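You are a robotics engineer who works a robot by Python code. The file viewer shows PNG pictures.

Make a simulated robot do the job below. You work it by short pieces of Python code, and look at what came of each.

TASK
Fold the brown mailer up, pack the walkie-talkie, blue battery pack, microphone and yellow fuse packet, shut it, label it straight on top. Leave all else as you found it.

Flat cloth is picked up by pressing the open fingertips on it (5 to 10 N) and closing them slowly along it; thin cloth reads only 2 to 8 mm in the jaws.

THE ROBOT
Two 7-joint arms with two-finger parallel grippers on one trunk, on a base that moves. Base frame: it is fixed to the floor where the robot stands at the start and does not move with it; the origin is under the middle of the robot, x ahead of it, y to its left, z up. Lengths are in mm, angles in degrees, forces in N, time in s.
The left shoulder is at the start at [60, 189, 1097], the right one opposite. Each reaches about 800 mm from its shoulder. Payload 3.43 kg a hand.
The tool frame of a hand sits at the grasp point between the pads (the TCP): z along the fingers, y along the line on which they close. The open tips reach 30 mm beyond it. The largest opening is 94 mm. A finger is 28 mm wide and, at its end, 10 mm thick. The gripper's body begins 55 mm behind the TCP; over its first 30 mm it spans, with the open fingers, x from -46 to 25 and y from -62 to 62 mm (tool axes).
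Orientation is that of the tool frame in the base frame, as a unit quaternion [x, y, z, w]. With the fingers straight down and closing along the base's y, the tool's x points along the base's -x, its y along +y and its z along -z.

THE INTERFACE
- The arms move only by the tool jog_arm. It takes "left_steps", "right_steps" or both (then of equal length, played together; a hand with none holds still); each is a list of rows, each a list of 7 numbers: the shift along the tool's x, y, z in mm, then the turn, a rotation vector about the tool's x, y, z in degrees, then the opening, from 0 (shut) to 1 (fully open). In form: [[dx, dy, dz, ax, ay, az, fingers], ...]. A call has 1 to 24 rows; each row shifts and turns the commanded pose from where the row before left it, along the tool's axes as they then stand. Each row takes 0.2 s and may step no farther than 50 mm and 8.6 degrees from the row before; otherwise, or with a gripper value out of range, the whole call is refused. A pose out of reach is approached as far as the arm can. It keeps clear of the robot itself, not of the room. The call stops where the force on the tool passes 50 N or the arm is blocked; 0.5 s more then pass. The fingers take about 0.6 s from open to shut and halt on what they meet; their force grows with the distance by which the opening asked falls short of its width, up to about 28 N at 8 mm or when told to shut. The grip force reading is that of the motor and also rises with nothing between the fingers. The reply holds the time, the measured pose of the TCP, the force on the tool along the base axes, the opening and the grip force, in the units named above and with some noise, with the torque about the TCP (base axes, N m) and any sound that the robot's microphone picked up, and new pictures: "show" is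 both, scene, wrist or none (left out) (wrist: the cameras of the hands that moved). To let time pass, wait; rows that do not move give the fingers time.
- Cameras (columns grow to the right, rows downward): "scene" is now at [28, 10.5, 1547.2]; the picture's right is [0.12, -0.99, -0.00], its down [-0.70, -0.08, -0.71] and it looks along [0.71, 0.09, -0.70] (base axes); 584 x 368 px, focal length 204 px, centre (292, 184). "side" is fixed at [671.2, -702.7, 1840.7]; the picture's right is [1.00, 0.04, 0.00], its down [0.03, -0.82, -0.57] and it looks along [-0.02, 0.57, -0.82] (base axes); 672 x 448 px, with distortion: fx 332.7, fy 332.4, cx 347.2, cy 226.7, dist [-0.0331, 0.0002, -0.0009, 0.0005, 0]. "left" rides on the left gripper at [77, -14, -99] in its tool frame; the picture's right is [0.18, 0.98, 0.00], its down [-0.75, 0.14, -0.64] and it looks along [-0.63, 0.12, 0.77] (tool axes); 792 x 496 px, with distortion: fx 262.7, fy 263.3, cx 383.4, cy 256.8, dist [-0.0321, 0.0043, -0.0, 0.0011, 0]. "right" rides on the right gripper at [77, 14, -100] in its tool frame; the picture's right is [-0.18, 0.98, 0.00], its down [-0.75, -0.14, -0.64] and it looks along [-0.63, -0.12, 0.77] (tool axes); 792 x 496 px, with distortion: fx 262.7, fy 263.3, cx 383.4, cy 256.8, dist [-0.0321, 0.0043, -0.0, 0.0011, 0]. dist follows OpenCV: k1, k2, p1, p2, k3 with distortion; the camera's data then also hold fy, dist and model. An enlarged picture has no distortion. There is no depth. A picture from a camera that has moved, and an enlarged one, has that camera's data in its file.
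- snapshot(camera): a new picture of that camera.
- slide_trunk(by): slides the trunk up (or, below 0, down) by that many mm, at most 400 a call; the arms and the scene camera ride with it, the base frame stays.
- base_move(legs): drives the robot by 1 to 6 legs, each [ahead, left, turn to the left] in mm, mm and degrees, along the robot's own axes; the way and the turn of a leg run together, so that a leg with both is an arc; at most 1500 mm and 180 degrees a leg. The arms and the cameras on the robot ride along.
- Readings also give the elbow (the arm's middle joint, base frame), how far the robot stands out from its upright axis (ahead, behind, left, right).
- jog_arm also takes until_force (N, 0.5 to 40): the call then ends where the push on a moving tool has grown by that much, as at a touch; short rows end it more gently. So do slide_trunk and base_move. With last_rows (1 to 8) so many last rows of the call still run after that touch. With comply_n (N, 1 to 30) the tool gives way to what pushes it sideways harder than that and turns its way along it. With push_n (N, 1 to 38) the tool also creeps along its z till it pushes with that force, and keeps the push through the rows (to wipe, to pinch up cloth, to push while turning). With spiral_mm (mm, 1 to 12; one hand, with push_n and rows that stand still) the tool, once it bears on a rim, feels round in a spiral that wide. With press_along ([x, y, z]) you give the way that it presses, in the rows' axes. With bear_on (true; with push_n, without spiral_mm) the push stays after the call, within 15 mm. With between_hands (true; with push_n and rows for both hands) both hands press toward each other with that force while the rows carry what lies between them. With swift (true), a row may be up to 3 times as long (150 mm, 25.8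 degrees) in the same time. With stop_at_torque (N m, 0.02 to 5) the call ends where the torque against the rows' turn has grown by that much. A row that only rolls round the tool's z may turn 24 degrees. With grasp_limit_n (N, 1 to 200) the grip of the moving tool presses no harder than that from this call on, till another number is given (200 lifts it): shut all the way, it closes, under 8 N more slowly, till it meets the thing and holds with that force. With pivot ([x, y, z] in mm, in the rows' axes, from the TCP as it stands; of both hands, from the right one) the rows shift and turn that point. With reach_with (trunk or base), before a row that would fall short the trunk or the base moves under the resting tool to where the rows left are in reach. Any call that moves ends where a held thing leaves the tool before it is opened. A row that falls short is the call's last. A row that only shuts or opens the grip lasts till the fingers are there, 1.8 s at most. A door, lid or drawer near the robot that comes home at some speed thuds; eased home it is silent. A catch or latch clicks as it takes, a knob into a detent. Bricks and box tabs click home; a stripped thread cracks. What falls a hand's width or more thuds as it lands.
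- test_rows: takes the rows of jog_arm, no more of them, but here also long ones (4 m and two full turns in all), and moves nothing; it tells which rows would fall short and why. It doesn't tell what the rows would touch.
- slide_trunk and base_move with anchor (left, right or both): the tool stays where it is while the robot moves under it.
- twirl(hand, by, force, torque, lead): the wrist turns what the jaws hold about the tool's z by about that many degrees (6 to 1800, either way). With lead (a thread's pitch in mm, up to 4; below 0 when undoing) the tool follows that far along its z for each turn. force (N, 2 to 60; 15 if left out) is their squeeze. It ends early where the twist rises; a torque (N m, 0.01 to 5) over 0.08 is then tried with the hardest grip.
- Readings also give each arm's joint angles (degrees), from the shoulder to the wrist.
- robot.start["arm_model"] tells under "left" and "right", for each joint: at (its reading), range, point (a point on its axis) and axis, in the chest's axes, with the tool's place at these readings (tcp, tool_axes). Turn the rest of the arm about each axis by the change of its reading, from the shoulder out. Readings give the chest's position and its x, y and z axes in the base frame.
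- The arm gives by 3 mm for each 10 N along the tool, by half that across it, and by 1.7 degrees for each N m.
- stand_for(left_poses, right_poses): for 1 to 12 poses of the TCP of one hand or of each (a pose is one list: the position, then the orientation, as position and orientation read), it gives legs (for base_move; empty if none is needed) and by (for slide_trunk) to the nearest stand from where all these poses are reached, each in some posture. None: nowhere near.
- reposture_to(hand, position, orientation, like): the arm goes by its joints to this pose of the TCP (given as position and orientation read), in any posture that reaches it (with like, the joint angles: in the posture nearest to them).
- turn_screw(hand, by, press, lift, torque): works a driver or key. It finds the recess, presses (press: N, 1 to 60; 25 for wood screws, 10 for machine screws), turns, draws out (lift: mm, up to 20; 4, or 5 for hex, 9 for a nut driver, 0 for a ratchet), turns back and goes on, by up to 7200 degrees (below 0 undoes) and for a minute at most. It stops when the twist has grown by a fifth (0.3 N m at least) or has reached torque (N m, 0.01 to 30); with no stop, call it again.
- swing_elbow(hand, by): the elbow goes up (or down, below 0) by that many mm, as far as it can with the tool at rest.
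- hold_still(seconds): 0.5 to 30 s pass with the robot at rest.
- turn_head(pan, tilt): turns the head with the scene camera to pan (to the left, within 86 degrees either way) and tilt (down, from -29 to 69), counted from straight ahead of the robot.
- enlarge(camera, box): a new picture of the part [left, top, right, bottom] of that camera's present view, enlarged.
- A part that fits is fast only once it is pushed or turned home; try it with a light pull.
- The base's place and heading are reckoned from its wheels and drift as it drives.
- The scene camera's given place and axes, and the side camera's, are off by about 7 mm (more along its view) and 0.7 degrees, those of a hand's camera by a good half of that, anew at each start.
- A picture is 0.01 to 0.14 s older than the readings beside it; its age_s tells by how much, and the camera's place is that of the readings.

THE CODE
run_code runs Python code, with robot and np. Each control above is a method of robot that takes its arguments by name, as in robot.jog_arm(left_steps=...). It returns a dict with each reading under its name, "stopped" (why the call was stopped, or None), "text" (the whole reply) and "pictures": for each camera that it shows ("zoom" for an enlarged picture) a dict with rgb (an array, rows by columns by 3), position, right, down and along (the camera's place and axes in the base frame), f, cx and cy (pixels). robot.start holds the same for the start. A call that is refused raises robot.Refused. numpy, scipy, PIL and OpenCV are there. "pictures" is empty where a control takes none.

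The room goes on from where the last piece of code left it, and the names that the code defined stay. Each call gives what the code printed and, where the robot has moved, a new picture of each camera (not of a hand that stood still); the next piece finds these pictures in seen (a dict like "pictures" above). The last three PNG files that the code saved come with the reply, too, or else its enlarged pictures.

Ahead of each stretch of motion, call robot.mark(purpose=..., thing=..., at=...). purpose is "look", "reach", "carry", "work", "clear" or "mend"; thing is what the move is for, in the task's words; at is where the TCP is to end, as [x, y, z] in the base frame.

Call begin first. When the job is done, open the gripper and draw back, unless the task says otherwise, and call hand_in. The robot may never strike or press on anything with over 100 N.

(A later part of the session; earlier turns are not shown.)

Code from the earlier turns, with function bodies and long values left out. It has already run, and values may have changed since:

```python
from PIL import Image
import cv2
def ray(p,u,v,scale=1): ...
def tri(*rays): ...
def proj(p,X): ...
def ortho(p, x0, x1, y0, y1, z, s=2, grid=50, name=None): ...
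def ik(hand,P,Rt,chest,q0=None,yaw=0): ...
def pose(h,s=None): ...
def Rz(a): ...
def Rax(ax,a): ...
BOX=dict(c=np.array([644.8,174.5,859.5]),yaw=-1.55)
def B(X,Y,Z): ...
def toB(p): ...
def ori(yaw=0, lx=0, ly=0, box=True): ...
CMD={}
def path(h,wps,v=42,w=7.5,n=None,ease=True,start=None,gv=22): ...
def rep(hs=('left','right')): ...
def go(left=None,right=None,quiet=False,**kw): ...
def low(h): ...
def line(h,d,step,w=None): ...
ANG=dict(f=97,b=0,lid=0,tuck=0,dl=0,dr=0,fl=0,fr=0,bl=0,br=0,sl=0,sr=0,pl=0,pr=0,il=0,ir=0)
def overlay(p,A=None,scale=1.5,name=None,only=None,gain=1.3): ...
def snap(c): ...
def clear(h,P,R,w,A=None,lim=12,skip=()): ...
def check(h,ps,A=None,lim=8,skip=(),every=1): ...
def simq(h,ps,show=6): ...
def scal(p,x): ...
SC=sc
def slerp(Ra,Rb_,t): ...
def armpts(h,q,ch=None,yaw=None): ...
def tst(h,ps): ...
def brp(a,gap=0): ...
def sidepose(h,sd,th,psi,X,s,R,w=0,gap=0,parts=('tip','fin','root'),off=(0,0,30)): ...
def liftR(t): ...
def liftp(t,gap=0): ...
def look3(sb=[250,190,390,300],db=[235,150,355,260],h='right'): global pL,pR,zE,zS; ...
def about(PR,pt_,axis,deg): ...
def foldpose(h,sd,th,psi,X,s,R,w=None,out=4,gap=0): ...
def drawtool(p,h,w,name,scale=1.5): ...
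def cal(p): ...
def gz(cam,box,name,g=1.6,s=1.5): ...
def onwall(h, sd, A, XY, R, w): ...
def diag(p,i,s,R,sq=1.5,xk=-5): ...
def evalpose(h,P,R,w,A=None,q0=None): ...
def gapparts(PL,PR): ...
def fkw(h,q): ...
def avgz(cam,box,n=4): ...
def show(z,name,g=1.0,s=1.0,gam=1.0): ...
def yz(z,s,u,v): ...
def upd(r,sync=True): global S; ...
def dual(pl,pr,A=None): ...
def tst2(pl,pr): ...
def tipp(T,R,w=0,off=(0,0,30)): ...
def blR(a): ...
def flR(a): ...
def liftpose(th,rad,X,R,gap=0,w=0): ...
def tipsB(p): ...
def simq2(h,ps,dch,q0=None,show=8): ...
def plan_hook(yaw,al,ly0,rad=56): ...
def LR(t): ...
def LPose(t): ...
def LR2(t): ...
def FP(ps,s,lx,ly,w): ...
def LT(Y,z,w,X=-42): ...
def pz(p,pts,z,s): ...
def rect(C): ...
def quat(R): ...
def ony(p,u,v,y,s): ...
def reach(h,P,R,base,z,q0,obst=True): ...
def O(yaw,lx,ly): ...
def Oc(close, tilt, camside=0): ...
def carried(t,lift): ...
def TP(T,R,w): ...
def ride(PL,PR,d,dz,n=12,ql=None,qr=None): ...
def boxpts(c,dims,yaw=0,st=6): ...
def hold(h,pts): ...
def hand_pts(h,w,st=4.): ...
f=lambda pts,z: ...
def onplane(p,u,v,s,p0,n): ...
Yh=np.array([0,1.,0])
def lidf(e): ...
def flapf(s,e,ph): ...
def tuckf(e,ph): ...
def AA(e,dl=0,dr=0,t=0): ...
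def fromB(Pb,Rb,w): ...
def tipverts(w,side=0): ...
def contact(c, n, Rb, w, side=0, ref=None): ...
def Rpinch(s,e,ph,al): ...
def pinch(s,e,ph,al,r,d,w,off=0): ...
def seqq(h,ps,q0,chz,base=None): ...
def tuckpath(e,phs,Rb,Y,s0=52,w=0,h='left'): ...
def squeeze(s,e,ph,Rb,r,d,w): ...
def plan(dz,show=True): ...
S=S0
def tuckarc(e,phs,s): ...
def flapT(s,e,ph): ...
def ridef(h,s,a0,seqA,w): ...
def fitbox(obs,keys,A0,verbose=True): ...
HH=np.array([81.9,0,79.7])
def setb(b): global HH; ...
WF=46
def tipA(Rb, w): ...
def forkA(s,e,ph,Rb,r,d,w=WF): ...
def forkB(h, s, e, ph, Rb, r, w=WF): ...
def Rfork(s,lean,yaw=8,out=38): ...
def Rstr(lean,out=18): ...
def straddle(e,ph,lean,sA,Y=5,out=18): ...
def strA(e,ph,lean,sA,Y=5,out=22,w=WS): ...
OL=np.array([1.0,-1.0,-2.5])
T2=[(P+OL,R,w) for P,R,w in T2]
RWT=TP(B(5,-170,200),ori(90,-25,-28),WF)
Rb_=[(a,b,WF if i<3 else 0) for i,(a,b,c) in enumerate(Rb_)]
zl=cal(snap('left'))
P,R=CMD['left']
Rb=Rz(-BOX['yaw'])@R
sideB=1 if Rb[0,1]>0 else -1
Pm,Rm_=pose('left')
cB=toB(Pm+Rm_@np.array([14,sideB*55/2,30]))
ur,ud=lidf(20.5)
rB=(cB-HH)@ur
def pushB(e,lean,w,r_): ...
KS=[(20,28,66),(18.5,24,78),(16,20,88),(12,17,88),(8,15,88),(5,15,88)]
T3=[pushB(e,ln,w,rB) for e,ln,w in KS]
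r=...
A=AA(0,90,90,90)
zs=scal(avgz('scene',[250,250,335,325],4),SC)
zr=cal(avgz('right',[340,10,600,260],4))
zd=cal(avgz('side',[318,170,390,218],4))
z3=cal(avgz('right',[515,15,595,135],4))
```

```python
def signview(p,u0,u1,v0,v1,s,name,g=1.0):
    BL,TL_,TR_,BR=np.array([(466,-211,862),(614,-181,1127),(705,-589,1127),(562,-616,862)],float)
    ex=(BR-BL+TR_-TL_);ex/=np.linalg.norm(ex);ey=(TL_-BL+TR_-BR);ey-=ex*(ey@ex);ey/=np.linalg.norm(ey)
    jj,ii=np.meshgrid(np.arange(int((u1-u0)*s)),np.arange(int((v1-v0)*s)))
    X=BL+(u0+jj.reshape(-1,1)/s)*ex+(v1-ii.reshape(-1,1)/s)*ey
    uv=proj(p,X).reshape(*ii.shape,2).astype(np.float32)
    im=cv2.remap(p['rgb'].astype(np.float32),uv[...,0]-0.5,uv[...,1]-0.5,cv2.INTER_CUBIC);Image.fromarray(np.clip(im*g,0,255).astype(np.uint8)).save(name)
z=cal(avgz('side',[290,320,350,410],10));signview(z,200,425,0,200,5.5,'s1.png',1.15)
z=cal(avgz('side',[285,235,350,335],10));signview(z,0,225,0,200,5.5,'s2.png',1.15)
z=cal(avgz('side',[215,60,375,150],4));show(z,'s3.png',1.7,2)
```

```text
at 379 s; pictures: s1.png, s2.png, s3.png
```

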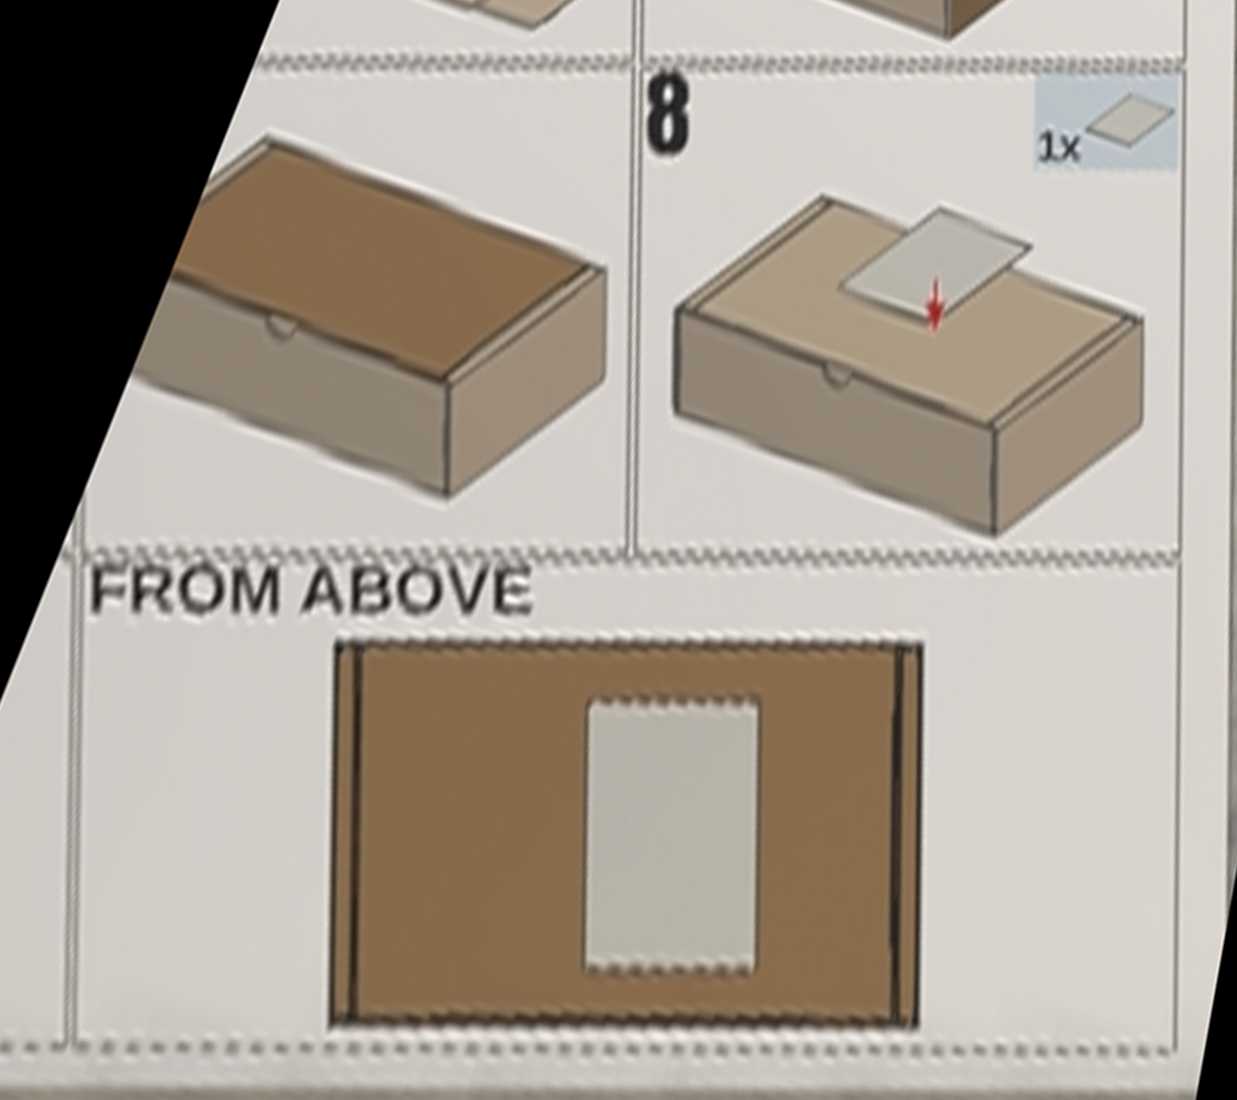

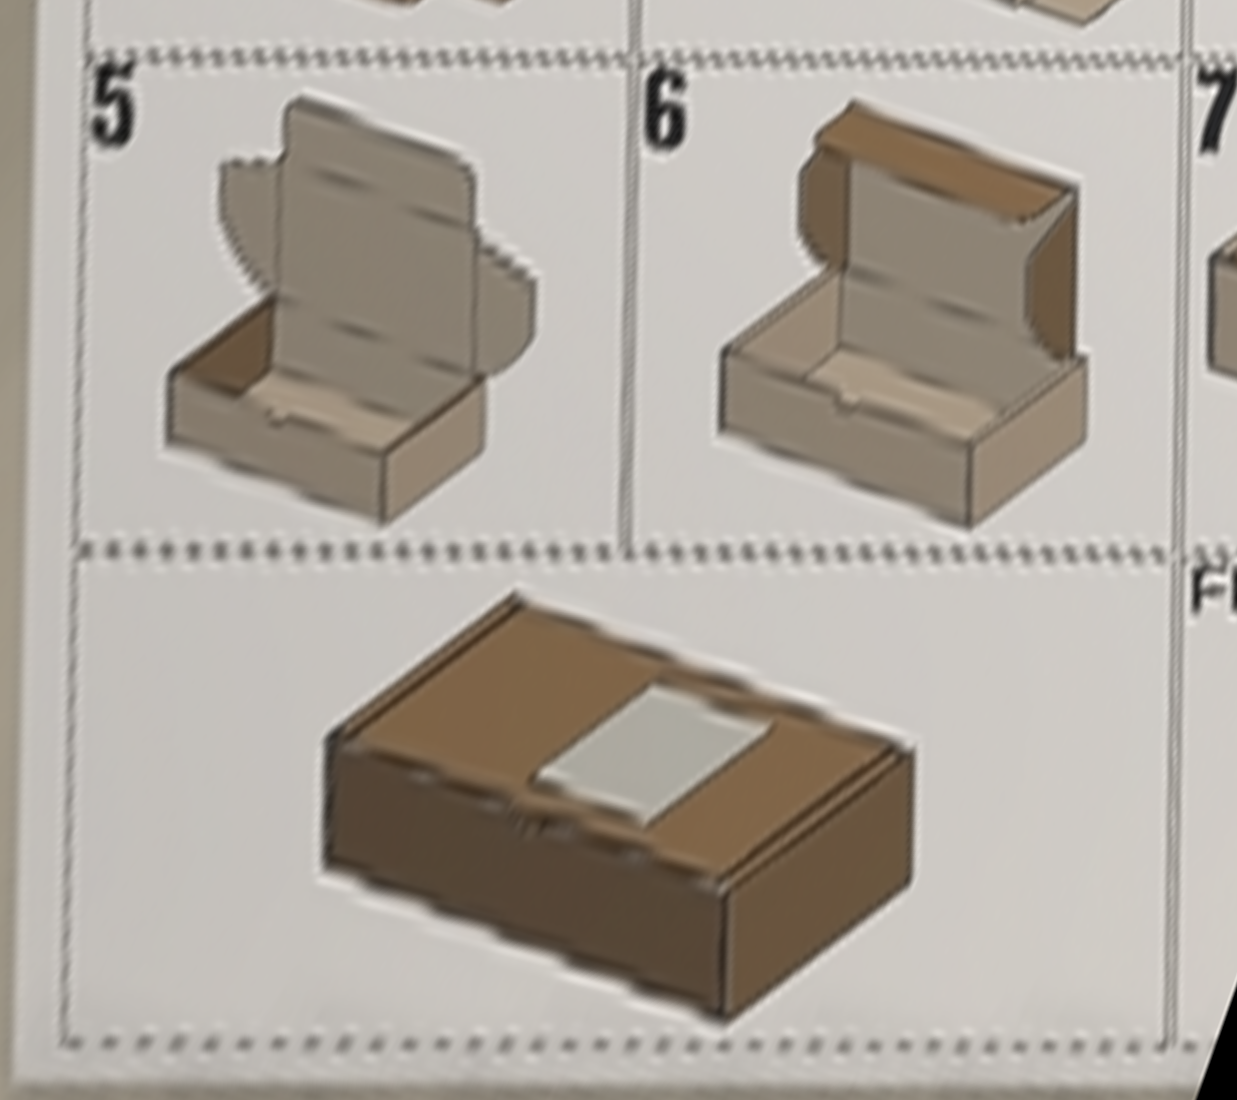

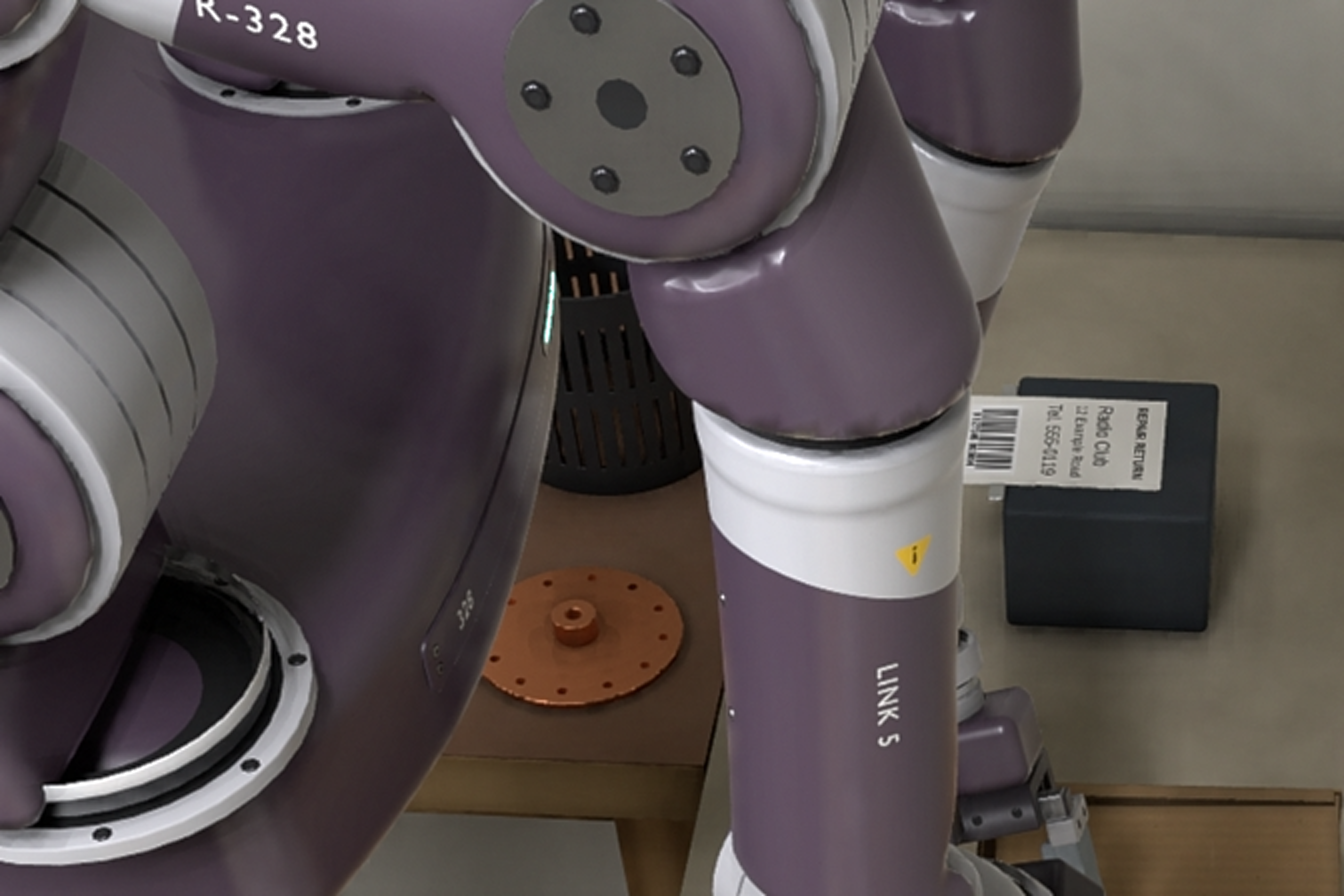

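```python
zS=z
zr=cal(avgz('right',[560,220,792,380],4));show(zr,'zr.png',1.3,1.7)
zs=scal(avgz('scene',[60,300,220,368],3),SC);show(zs,'zs.png',1.8,2)
print(S['head pan, tilt'])
```

```text
[6.9, 44.5]
at 379 s; pictures: zr.png, zs.png
```

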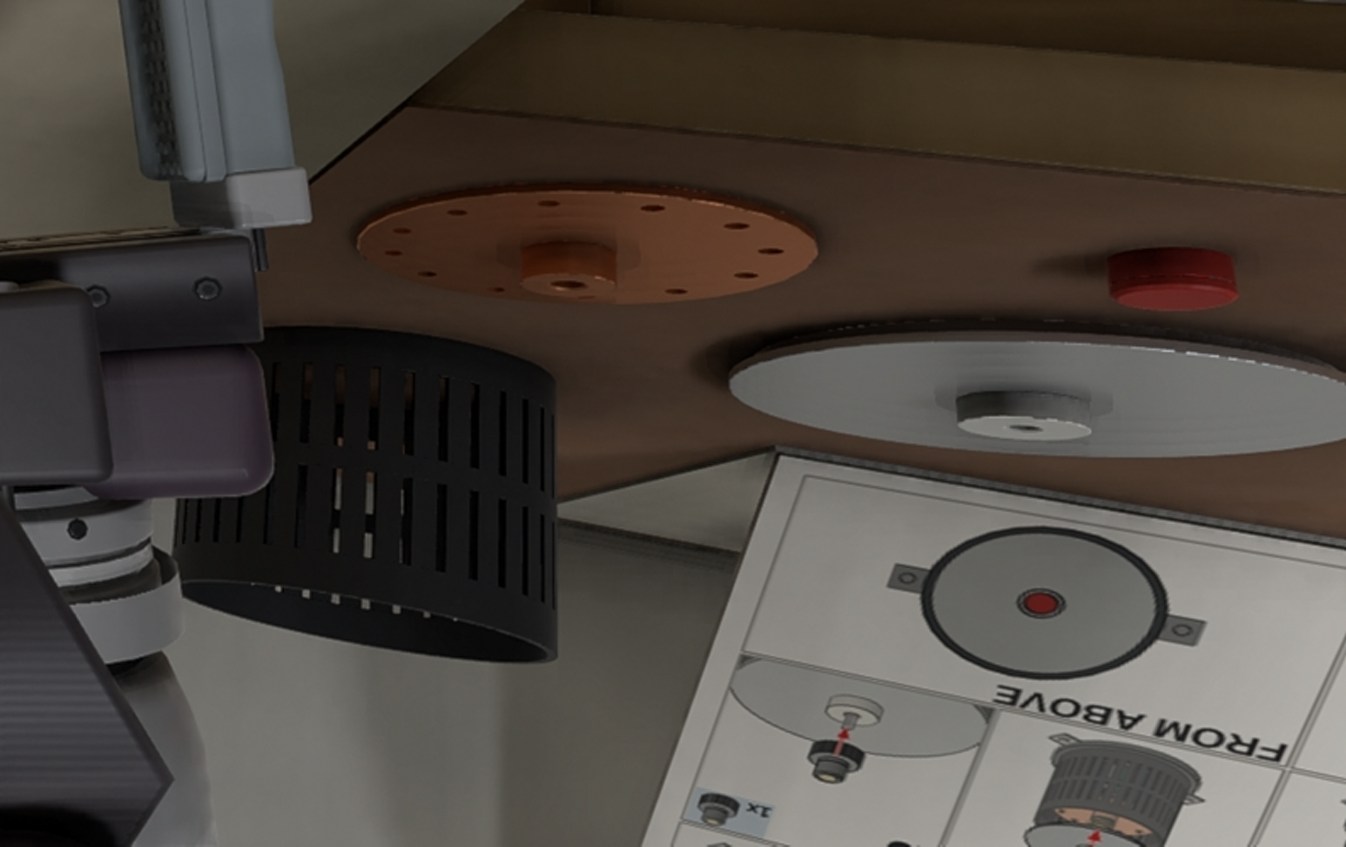

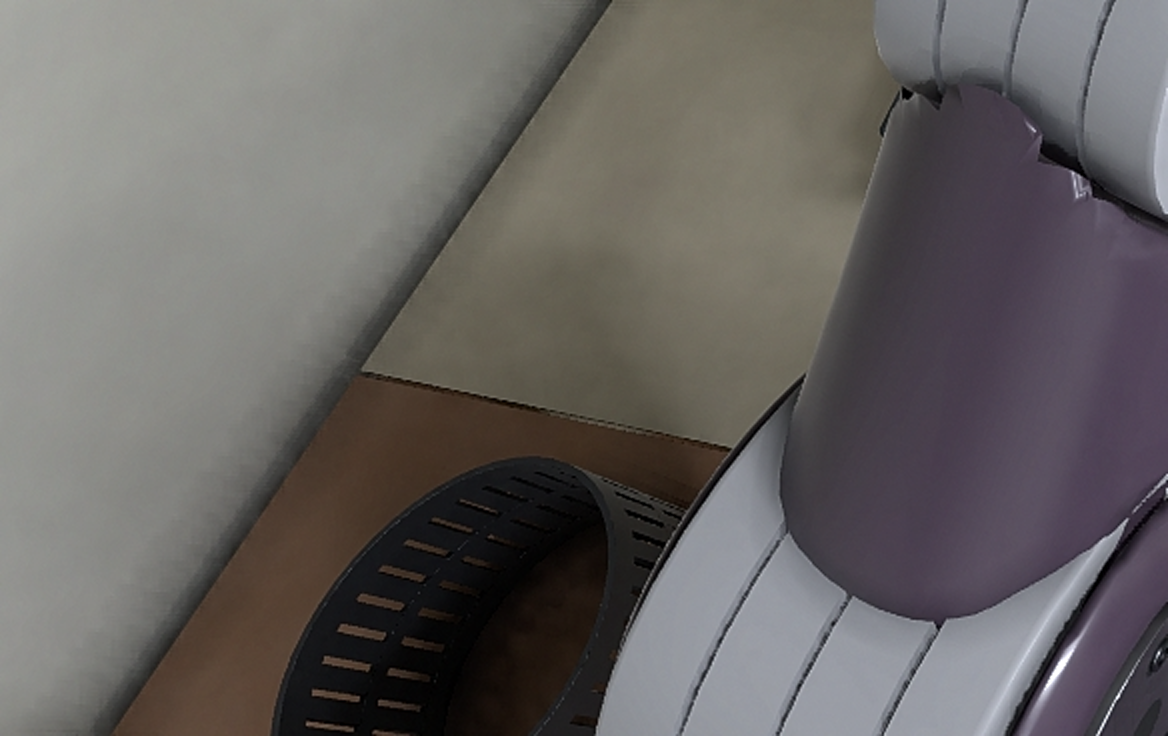

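```python
print('hub',tri(ray(zr,569,285,1.7),ray(zS,574,612,2)))
print('copper',pz(zr,[(358,243),(818,247)],863,1.7).round(),'grey',pz(zr,[(729,383),(1024,428)],872,1.7).round(),pz(zr,[(1024,428)],884,1.7).round(),'red',pz(zr,[(1172,296)],872,1.7).round())
print('basket rim',pz(zs,[(540,458),(400,520),(300,640),(275,730),(610,540),(590,660)],1000,2).round())
print('basket base',pz(zS,[(610,494),(545,485),(700,470)],860,2).round())
def Rlab(psi,pitch,cam):
    # fingers point along heading psi, pitched down; cam=+1: camera on the left
    z=Rz(psi)@np.array([np.cos(np.radians(pitch)),0,-np.sin(np.radians(pitch))]);x=cam*(Rz(psi)@Yh);return np.stack([x,np.cross(z,x),z],1)
def Rlab2(psi,pitch,cam): return Rax([0,1,0],pitch)@Rlab(psi,0,cam)
qn=np.array(S['left_joint angles'],float)
for cam,psi in((1,25),(1,32),(-1,10)):
  for bx,cz in((60,1400),(60,1300),(100,1400),(100,1300),(100,1200),(140,1300),(140,1200)):
    q0=[30,70,60,60,0,-80,-90*cam];out=[]
    for T,pt in(((555,580,935.5),0),((540,400,1000),8),(B(-44,-22,95),8)):
        P,R,_=TP(T,Rlab2(psi,pt,cam),0);q,e=ik('left',P,R,np.array([bx,121,cz]),q0);q0=q;out.append((q.round().astype(int).tolist(),round(e)))
    print(cam,psi,bx,cz,out[0],out[2])
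```

```text
hub (array([331.3, 508.6, 876.2]), [2.6, 2.6])
copper [[384. 523. 863.]
 [281. 476. 863.]] grey [[243. 597. 872.]
 [163. 599. 872.]] [[184. 565. 884.]] red [[215. 462. 872.]]
basket rim [[ 402.  688. 1000.]
 [ 372.  735. 1000.]
 [ 328.  747. 1000.]
 [ 300.  735. 1000.]
 [ 377.  636. 1000.]
 [ 338.  618. 1000.]]
basket base [[332. 636. 860.]
 [294. 643. 860.]
 [381. 660. 860.]]
1 25 60 1400 ([38, 109, 34, 31, -13, -84, -89], 0) ([-41, 108, 18, 34, 69, -75, -112], 0)
1 25 60 1300 ([38, 76, 55, 49, -13, -91, -90], 0) ([-41, 76, 39, 51, 68, -77, -106], 0)
1 25 100 1400 ([43, 106, 40, 34, -18, -89, -90], 0) ([-45, 102, 28, 37, 72, -78, -106], 0)
1 25 100 1300 ([43, 74, 59, 52, -18, -96, -92], 0) ([-45, 72, 45, 54, 71, -80, -102], 0)
1 25 100 1200 ([43, 49, 66, 73, -18, -97, -92], 0) ([-45, 50, 48, 73, 71, -80, -102], 0)
1 25 140 1300 ([50, 73, 63, 54, -26, -99, -94], 0) ([-50, 68, 51, 56, 76, -82, -98], 0)
1 25 140 1200 ([50, 47, 69, 76, -26, -101, -95], 0) ([-50, 46, 53, 76, 76, -81, -98], 0)
1 32 60 1400 ([32, 109, 35, 31, 0, -85, -90], 0) ([-42, 119, 7, 27, 79, -77, -122], 0)
1 32 60 1300 ([32, 76, 56, 50, 0, -91, -90], 0) ([-42, 81, 34, 46, 77, -78, -113], 0)
1 32 100 1400 ([37, 106, 41, 34, -5, -90, -90], 0) ([-46, 108, 20, 32, 81, -80, -114], 0)
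1 32 100 1300 ([37, 74, 60, 52, -5, -97, -91], 0) ([-46, 76, 41, 50, 80, -81, -108], 0)
1 32 100 1200 ([37, 48, 67, 73, -5, -98, -91], 0) ([-46, 54, 45, 68, 80, -81, -108], 0)
1 32 140 1300 ([43, 73, 64, 55, -11, -101, -92], 0) ([-51, 72, 47, 52, 84, -82, -104], 0)
1 32 140 1200 ([43, 47, 70, 77, -11, -103, -93], 0) ([-51, 50, 49, 72, 84, -82, -104], 0)
-1 10 60 1400 ([48, 113, 27, 29, -39, -81, 97], 0) ([-35, 99, 28, 45, 46, -77, 83], 0)
-1 10 60 1300 ([48, 79, 51, 47, -38, -87, 92], 0) ([-35, 70, 47, 60, 46, -79, 86], 0)
-1 10 100 1400 ([54, 109, 33, 32, -45, -86, 94], 0) ([-39, 95, 36, 47, 50, -81, 87], 0)
-1 10 100 1300 ([54, 77, 55, 50, -44, -91, 89], 0) ([-39, 66, 52, 63, 49, -83, 89], 0)
-1 10 100 1200 ([54, 51, 62, 69, -44, -91, 89], 0) ([-39, 44, 54, 81, 50, -82, 88], 0)
-1 10 140 1300 ([62, 75, 58, 51, -52, -93, 87], 0) ([-45, 64, 57, 65, 54, -85, 93], 0)
-1 10 140 1200 ([62, 49, 65, 72, -52, -93, 86], 0) ([-45, 41, 59, 85, 55, -85, 92], 0)
at 379 s; pictures: none, as the robot has not moved
```

```python
ANG.update(lid=91,tuck=89,f=85.5,dl=90,dr=90)
P,R=CMD['left']
pl=path('left',[(P+[0,2,30],R,88),(P+[25,45,85],Rax([0,1,0],-10)@R,88)],v=34);pl=[(a,b,88 if i<2 else 30) for i,(a,b,c) in enumerate(pl)]
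check('left',pl,lim=15)
ride(pl[-1],(*CMD['right'],0),(-180,0),0)
robot.mark(purpose='clear',thing='lid of the brown mailer',at=pl[-1][0].round().tolist())
r=go(left=pl)
zr=cal(avgz('right',[340,10,600,260],3));show(zr,'zr.png',1.4,1.7)
```

```text
left 5 rows; near: {'lid': (10.7, 'tip+', 0)}
ride: L hand, arm-sign, arm-lid; R hand, arm-sign, arm-lid [ 60. 454. 233.  45. 109. 297.]
left tcp [ 610.4  229.8 1042.5] tipsB [-40.5  35.  157.5] err [3.9 1.1 0.2] [-0.1  0.9 -0.1] F [0.6, -0.2, 0.0] T [-0.02, -0.02, -0.02] w 30.3 g 0.0 q [ -1  30  70  98 -30 -47 -67]
t 380.2 stopped: None {"left joints allow a turn about the tool's z of": [110.0, -240.0], 'stops so far': '2, the hardest at 67 N'}
at 380 s; pictures: scene, left, side, zr.png
```

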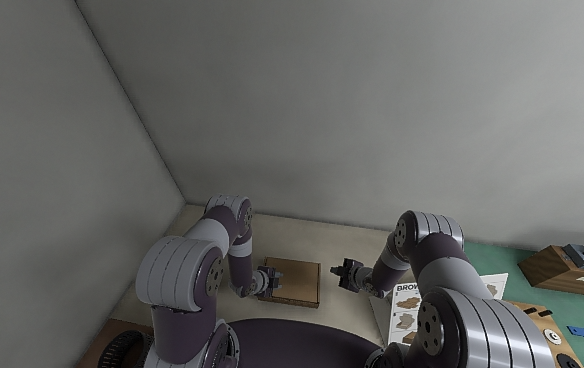

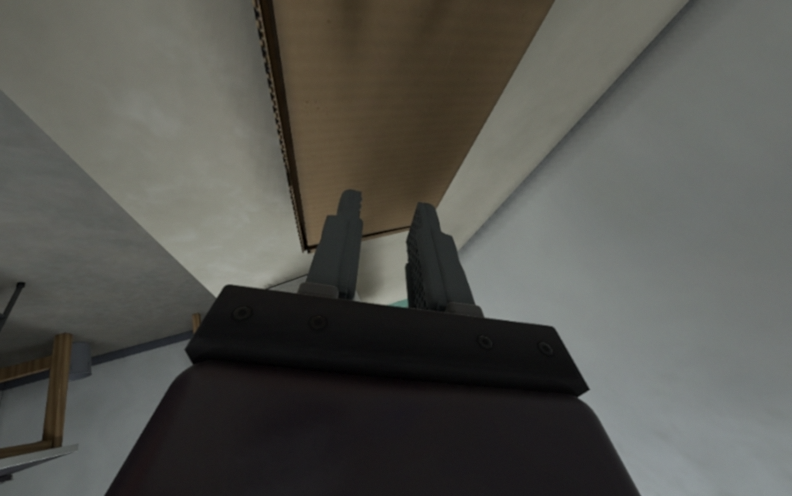

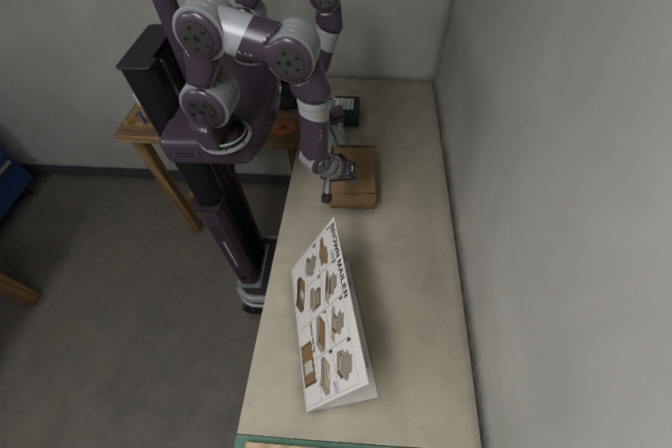

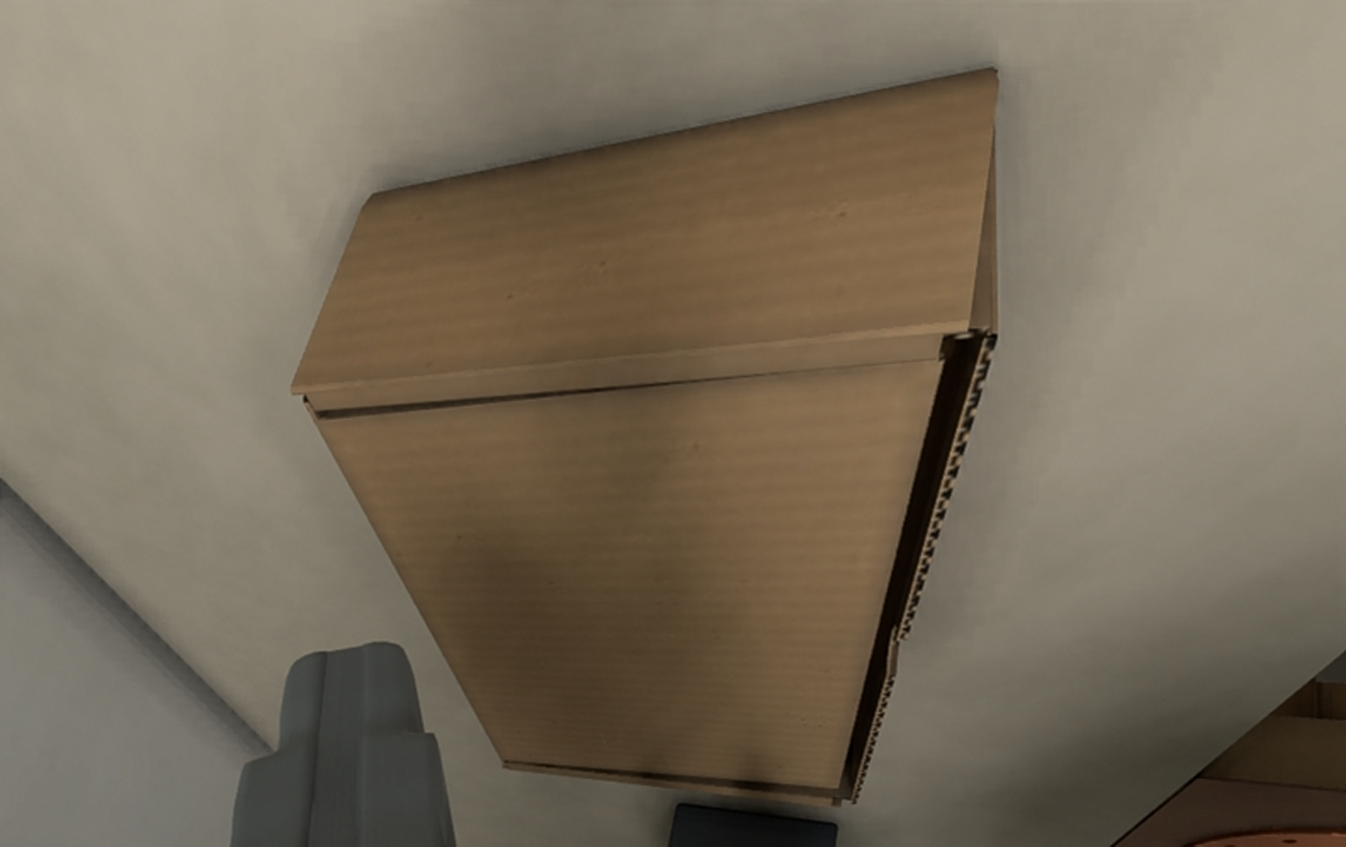

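```python
robot.mark(purpose='reach',thing='label',at=[528,567,935])
r=upd(robot.base_move(legs=[[-177,0,0]]));print(r['stopped'],r['robot x, y, heading'],r['chest position']);rep()
zs=scal(avgz('scene',[245,205,345,275],4),SC);overlay(zs,name='zs.png',scale=2)
z2=scal(avgz('scene',[160,205,260,275],4),SC);show(z2,'z2.png',1.5,2)
```

```text
None [115.5, 124.3, -0.0] [113.5, 122.7, 1405.2]
left tcp [ 436.9  230.9 1041.6] tipsB [-214.    37.1  156.6] err [0. 0. 0.] [0. 0. 0.] F [-0.2, -0.2, 0.1] T [0.0, -0.02, -0.03] w 30.3 g 0.0 q [ -1  30  69  98 -30 -47 -67]
right tcp [ 482.     2.  1084.7] tipsB [-169.  -167.9  200.9] err [0. 0. 0.] [0. 0. 0.] F [0.5, 0.0, 0.7] T [-0.01, 0.02, 0.02] w 0.0 g 21.7 q [  5  16  75  92 -48 -39 -42]
t 382.3 stopped: None {'stops so far': '2, the hardest at 67 N'}
at 382 s; pictures: scene, right, left, side, zs.png, z2.png
```

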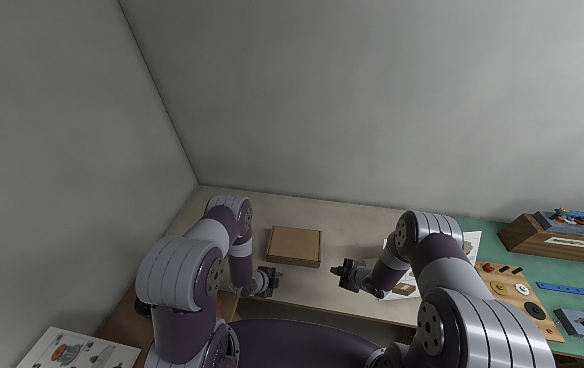

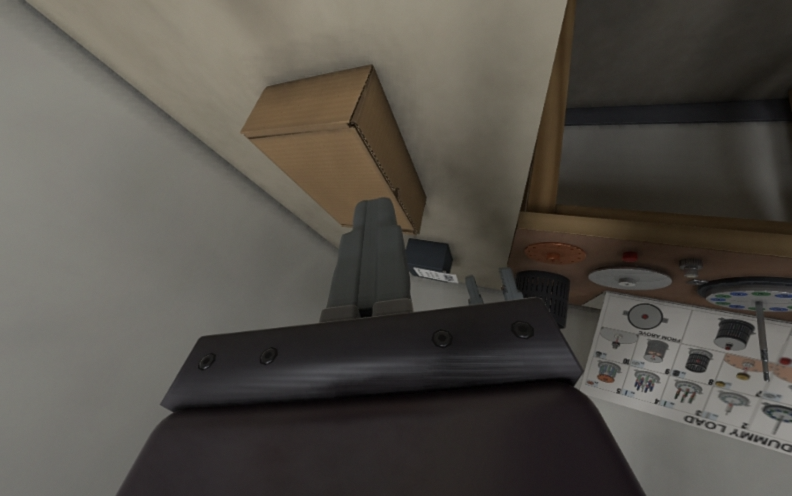

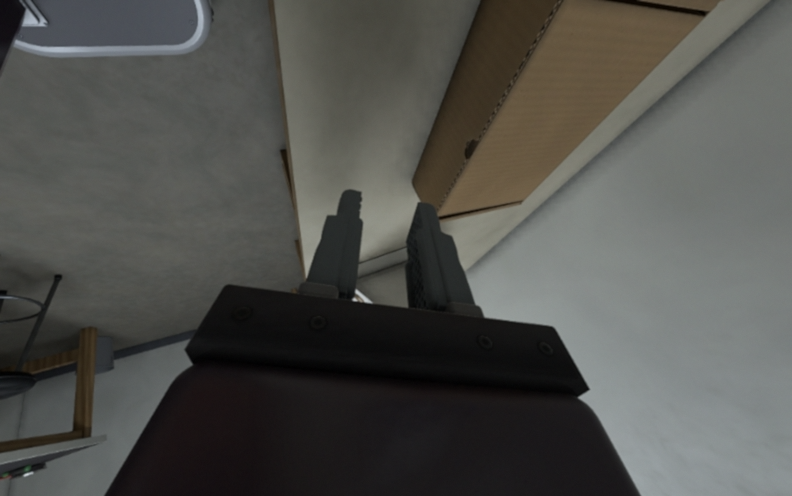

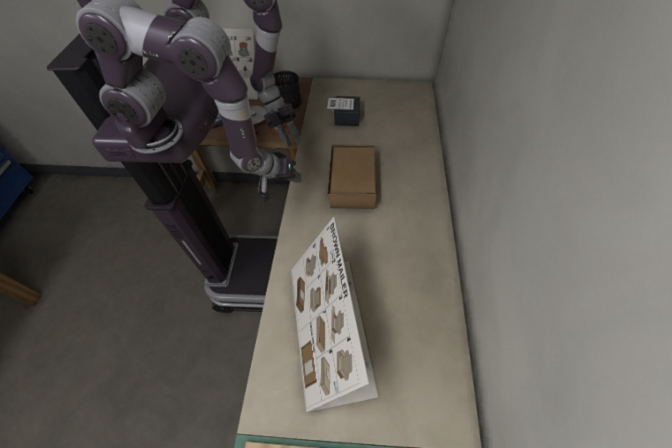

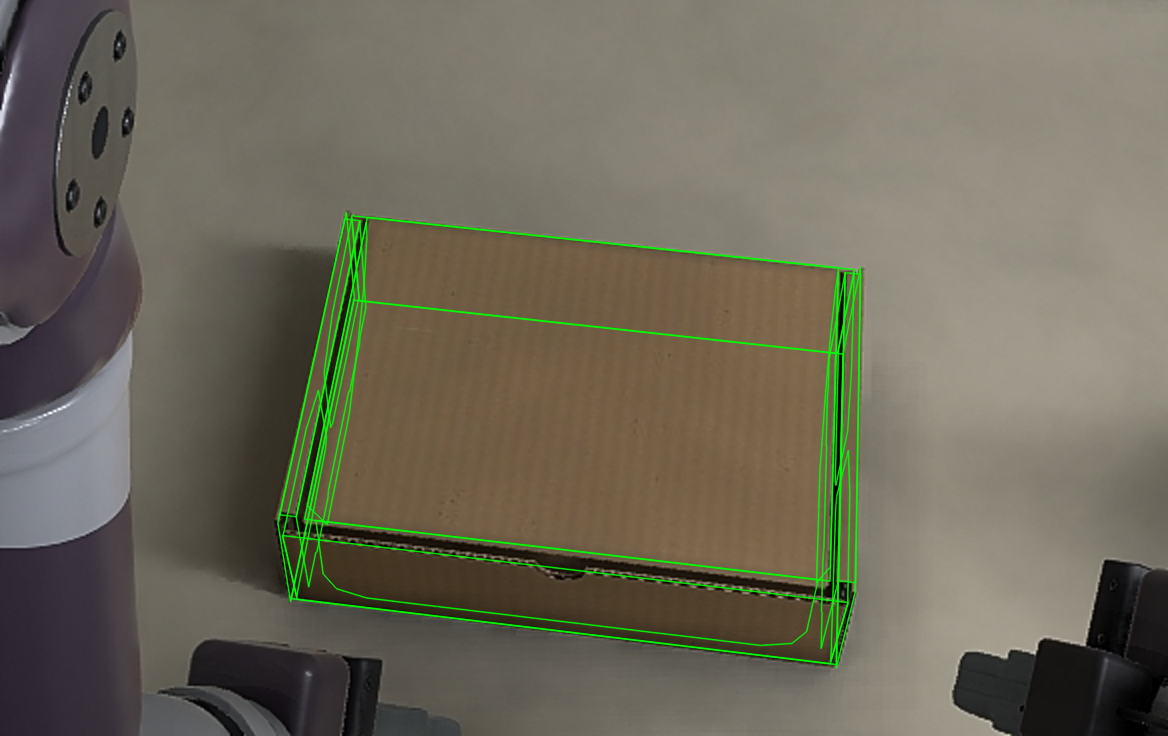

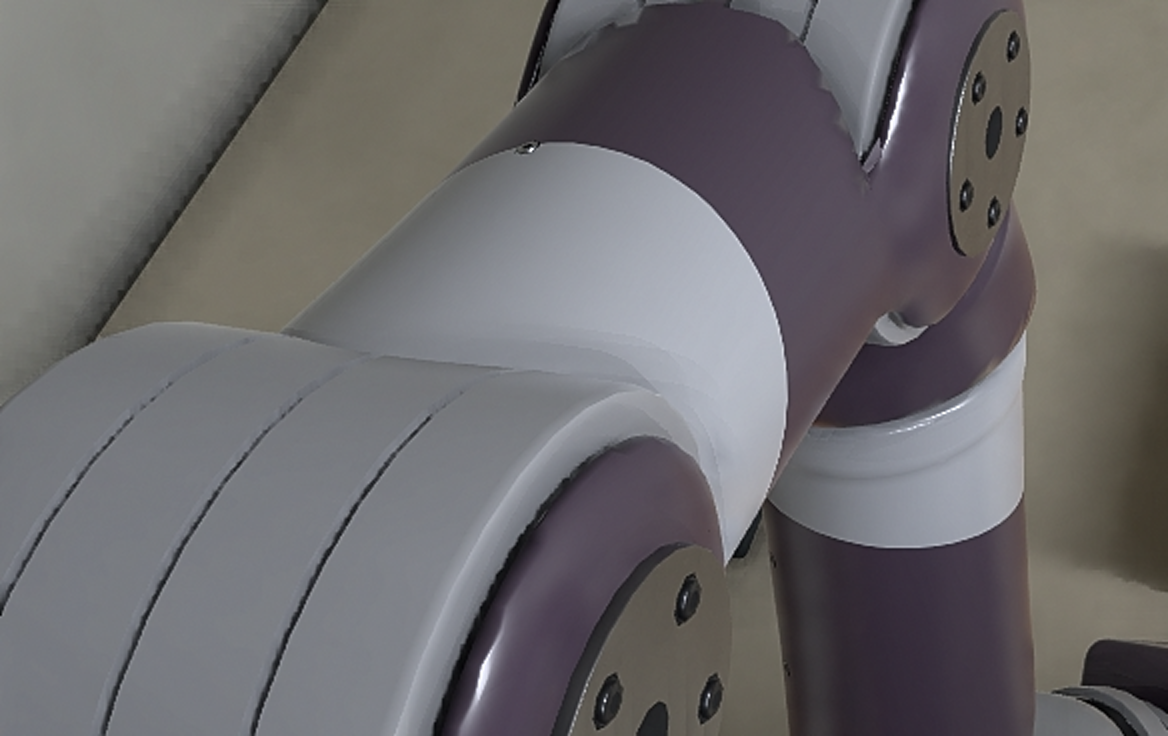

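```python
z1=cal(avgz('side',[315,88,375,130],6));ortho(z1,520,700,515,660,935.5,s=7,grid=20,name='o1.png')
z2=cal(avgz('side',[305,138,400,212],6));ortho(z2,560,760,40,330,940.5,s=4,grid=20,name='o2.png')
z3=cal(avgz('right',[400,230,470,295],4));show(z3,'z3.png',1.5,1.6)
```

```text
at 382 s; pictures: o1.png, o2.png, z3.png
```

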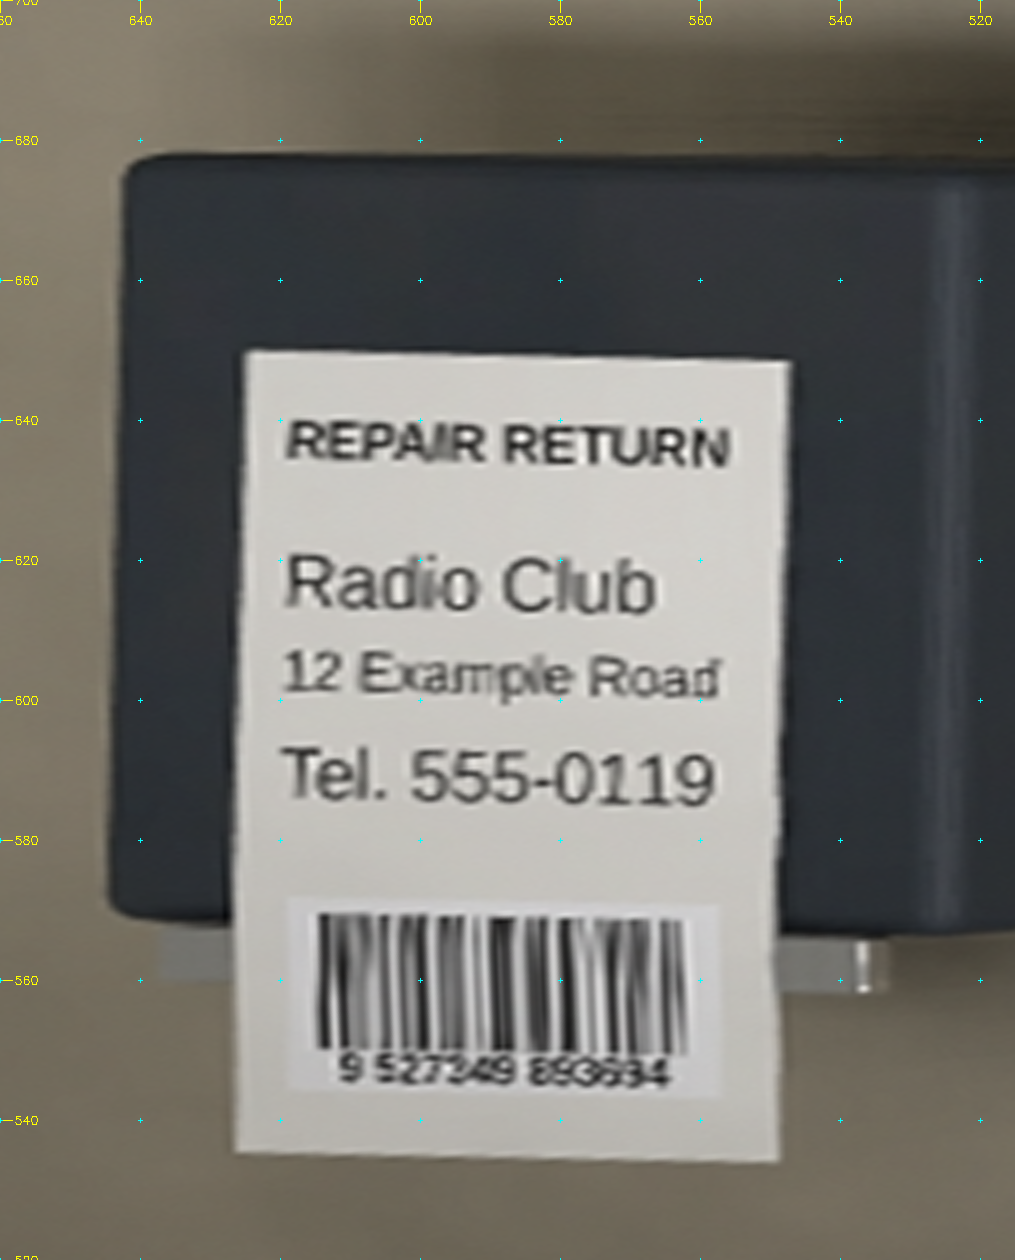

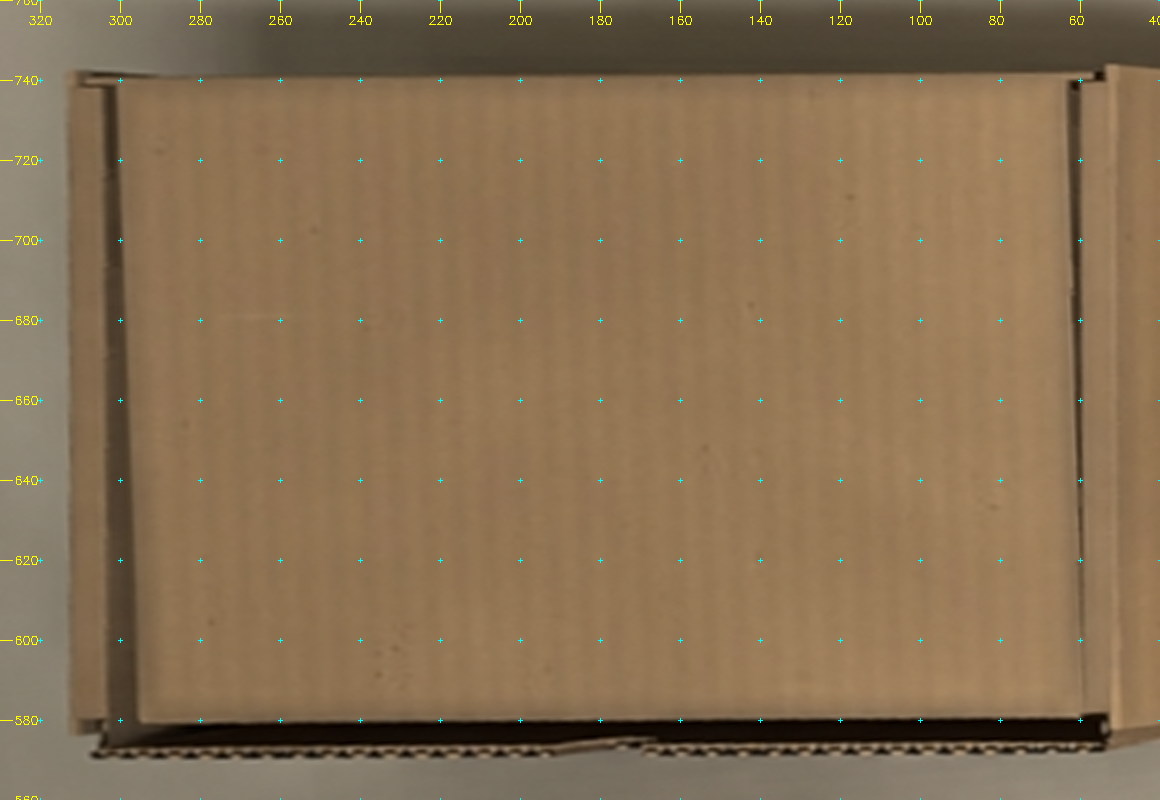

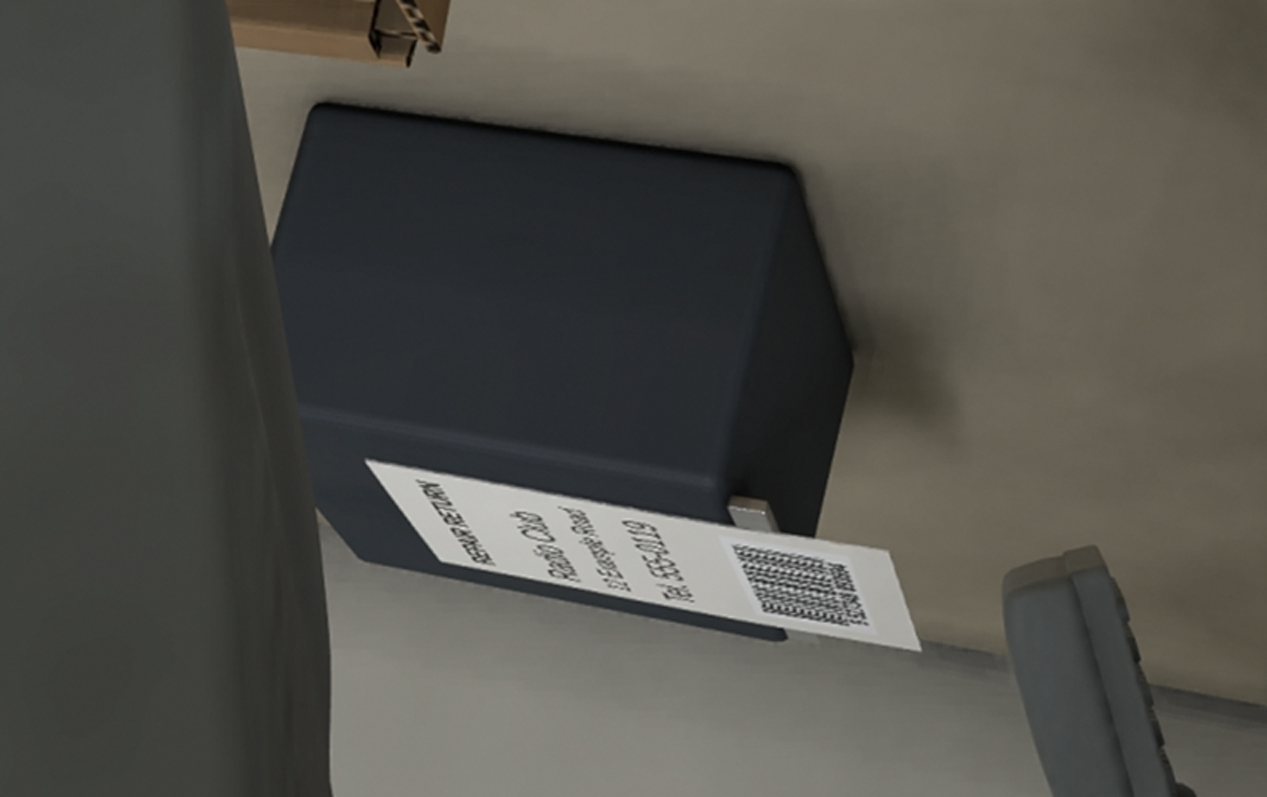

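```python
def sidecheck(h,ps,q=None):
    q=seqq(h,ps,S[h+'_joint angles'],S['chest position'][2],base=(S['chest position'][0]-2,S['chest position'][1]-1,S['robot x, y, heading'][2])) if q is None else q
    cyl={'basket':(335,690,68,1002),'hub':(331,508,14,878),'red':(215,462,16,875),'grey':(184,565,66,886),'top':None};best={}
    for i,((P,R,w),qq) in enumerate(zip(ps,q)):
        pts=np.vstack([p@R.T+P for p in hand_pts(h,w).values()]);A_=armpts(h,qq[:7])
        L=np.vstack([A_[k]+(A_[k+1]-A_[k])*np.linspace(0,1,12)[:,None] for k in(2,3,4,5)])
        for n,c in cyl.items():
            for tag,X,rad in(('hand',pts,0),('arm',L,48)):
                if c is None: d=(X[:,2]-860).min()-rad
                else: d=np.hypot(np.maximum(np.hypot(X[:,0]-c[0],X[:,1]-c[1])-c[2],0),np.maximum(X[:,2]-c[3],0)).min()-rad
                if d<best.get((n,tag),(60,))[0]: best[(n,tag)]=(round(d),i)
    print(best)
RL=Rlab(25,0,1);ax=RL[:,2];TG=np.array([555.5,582,935.8])
wps=[TP((485,400,995),slerp(CMD['left'][1],RL,0.6),30),TP(TG-42*ax+[0,-10,14],RL,30),TP(TG-30*ax,RL,30)]
pl=path('left',wps,v=42);simq('left',pl,6);sidecheck('left',pl+[TP(TG,RL,24)]);check('left',pl,lim=30);print(tst('left',pl+[TP(TG,RL,24)]))
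```

```text
0 [  1  30  71  97 -28 -49 -70   0]
    2 [  9  33  78  92 -21 -62 -82   0]
    5 [ 25  46  85  76 -20 -81 -94   0]
    7 [ 36  60  83  61 -23 -89 -98   0]
    10 [ 47  91  65  35 -24 -95 -94   0]
    12 [ 48 104  52  26 -23 -92 -91   0]
    max step [ 6.  11.2  8.4  8.8  4.   6.9  5.9] max err 0.0
{('basket', 'hand'): (27, 12), ('hub', 'hand'): (20, 13), ('hub', 'arm'): (11, 12), ('top', 'hand'): (27, 13), ('top', 'arm'): (28, 13), ('red', 'hand'): (50, 11), ('red', 'arm'): (56, 11), ('grey', 'hand'): (57, 12)}
left 13 rows; near: {'disp': (0.0, 'tip-', 12), 'table': (26.8, 'body', 12)}
every row is in reach
at 382 s; pictures: scene, side
```

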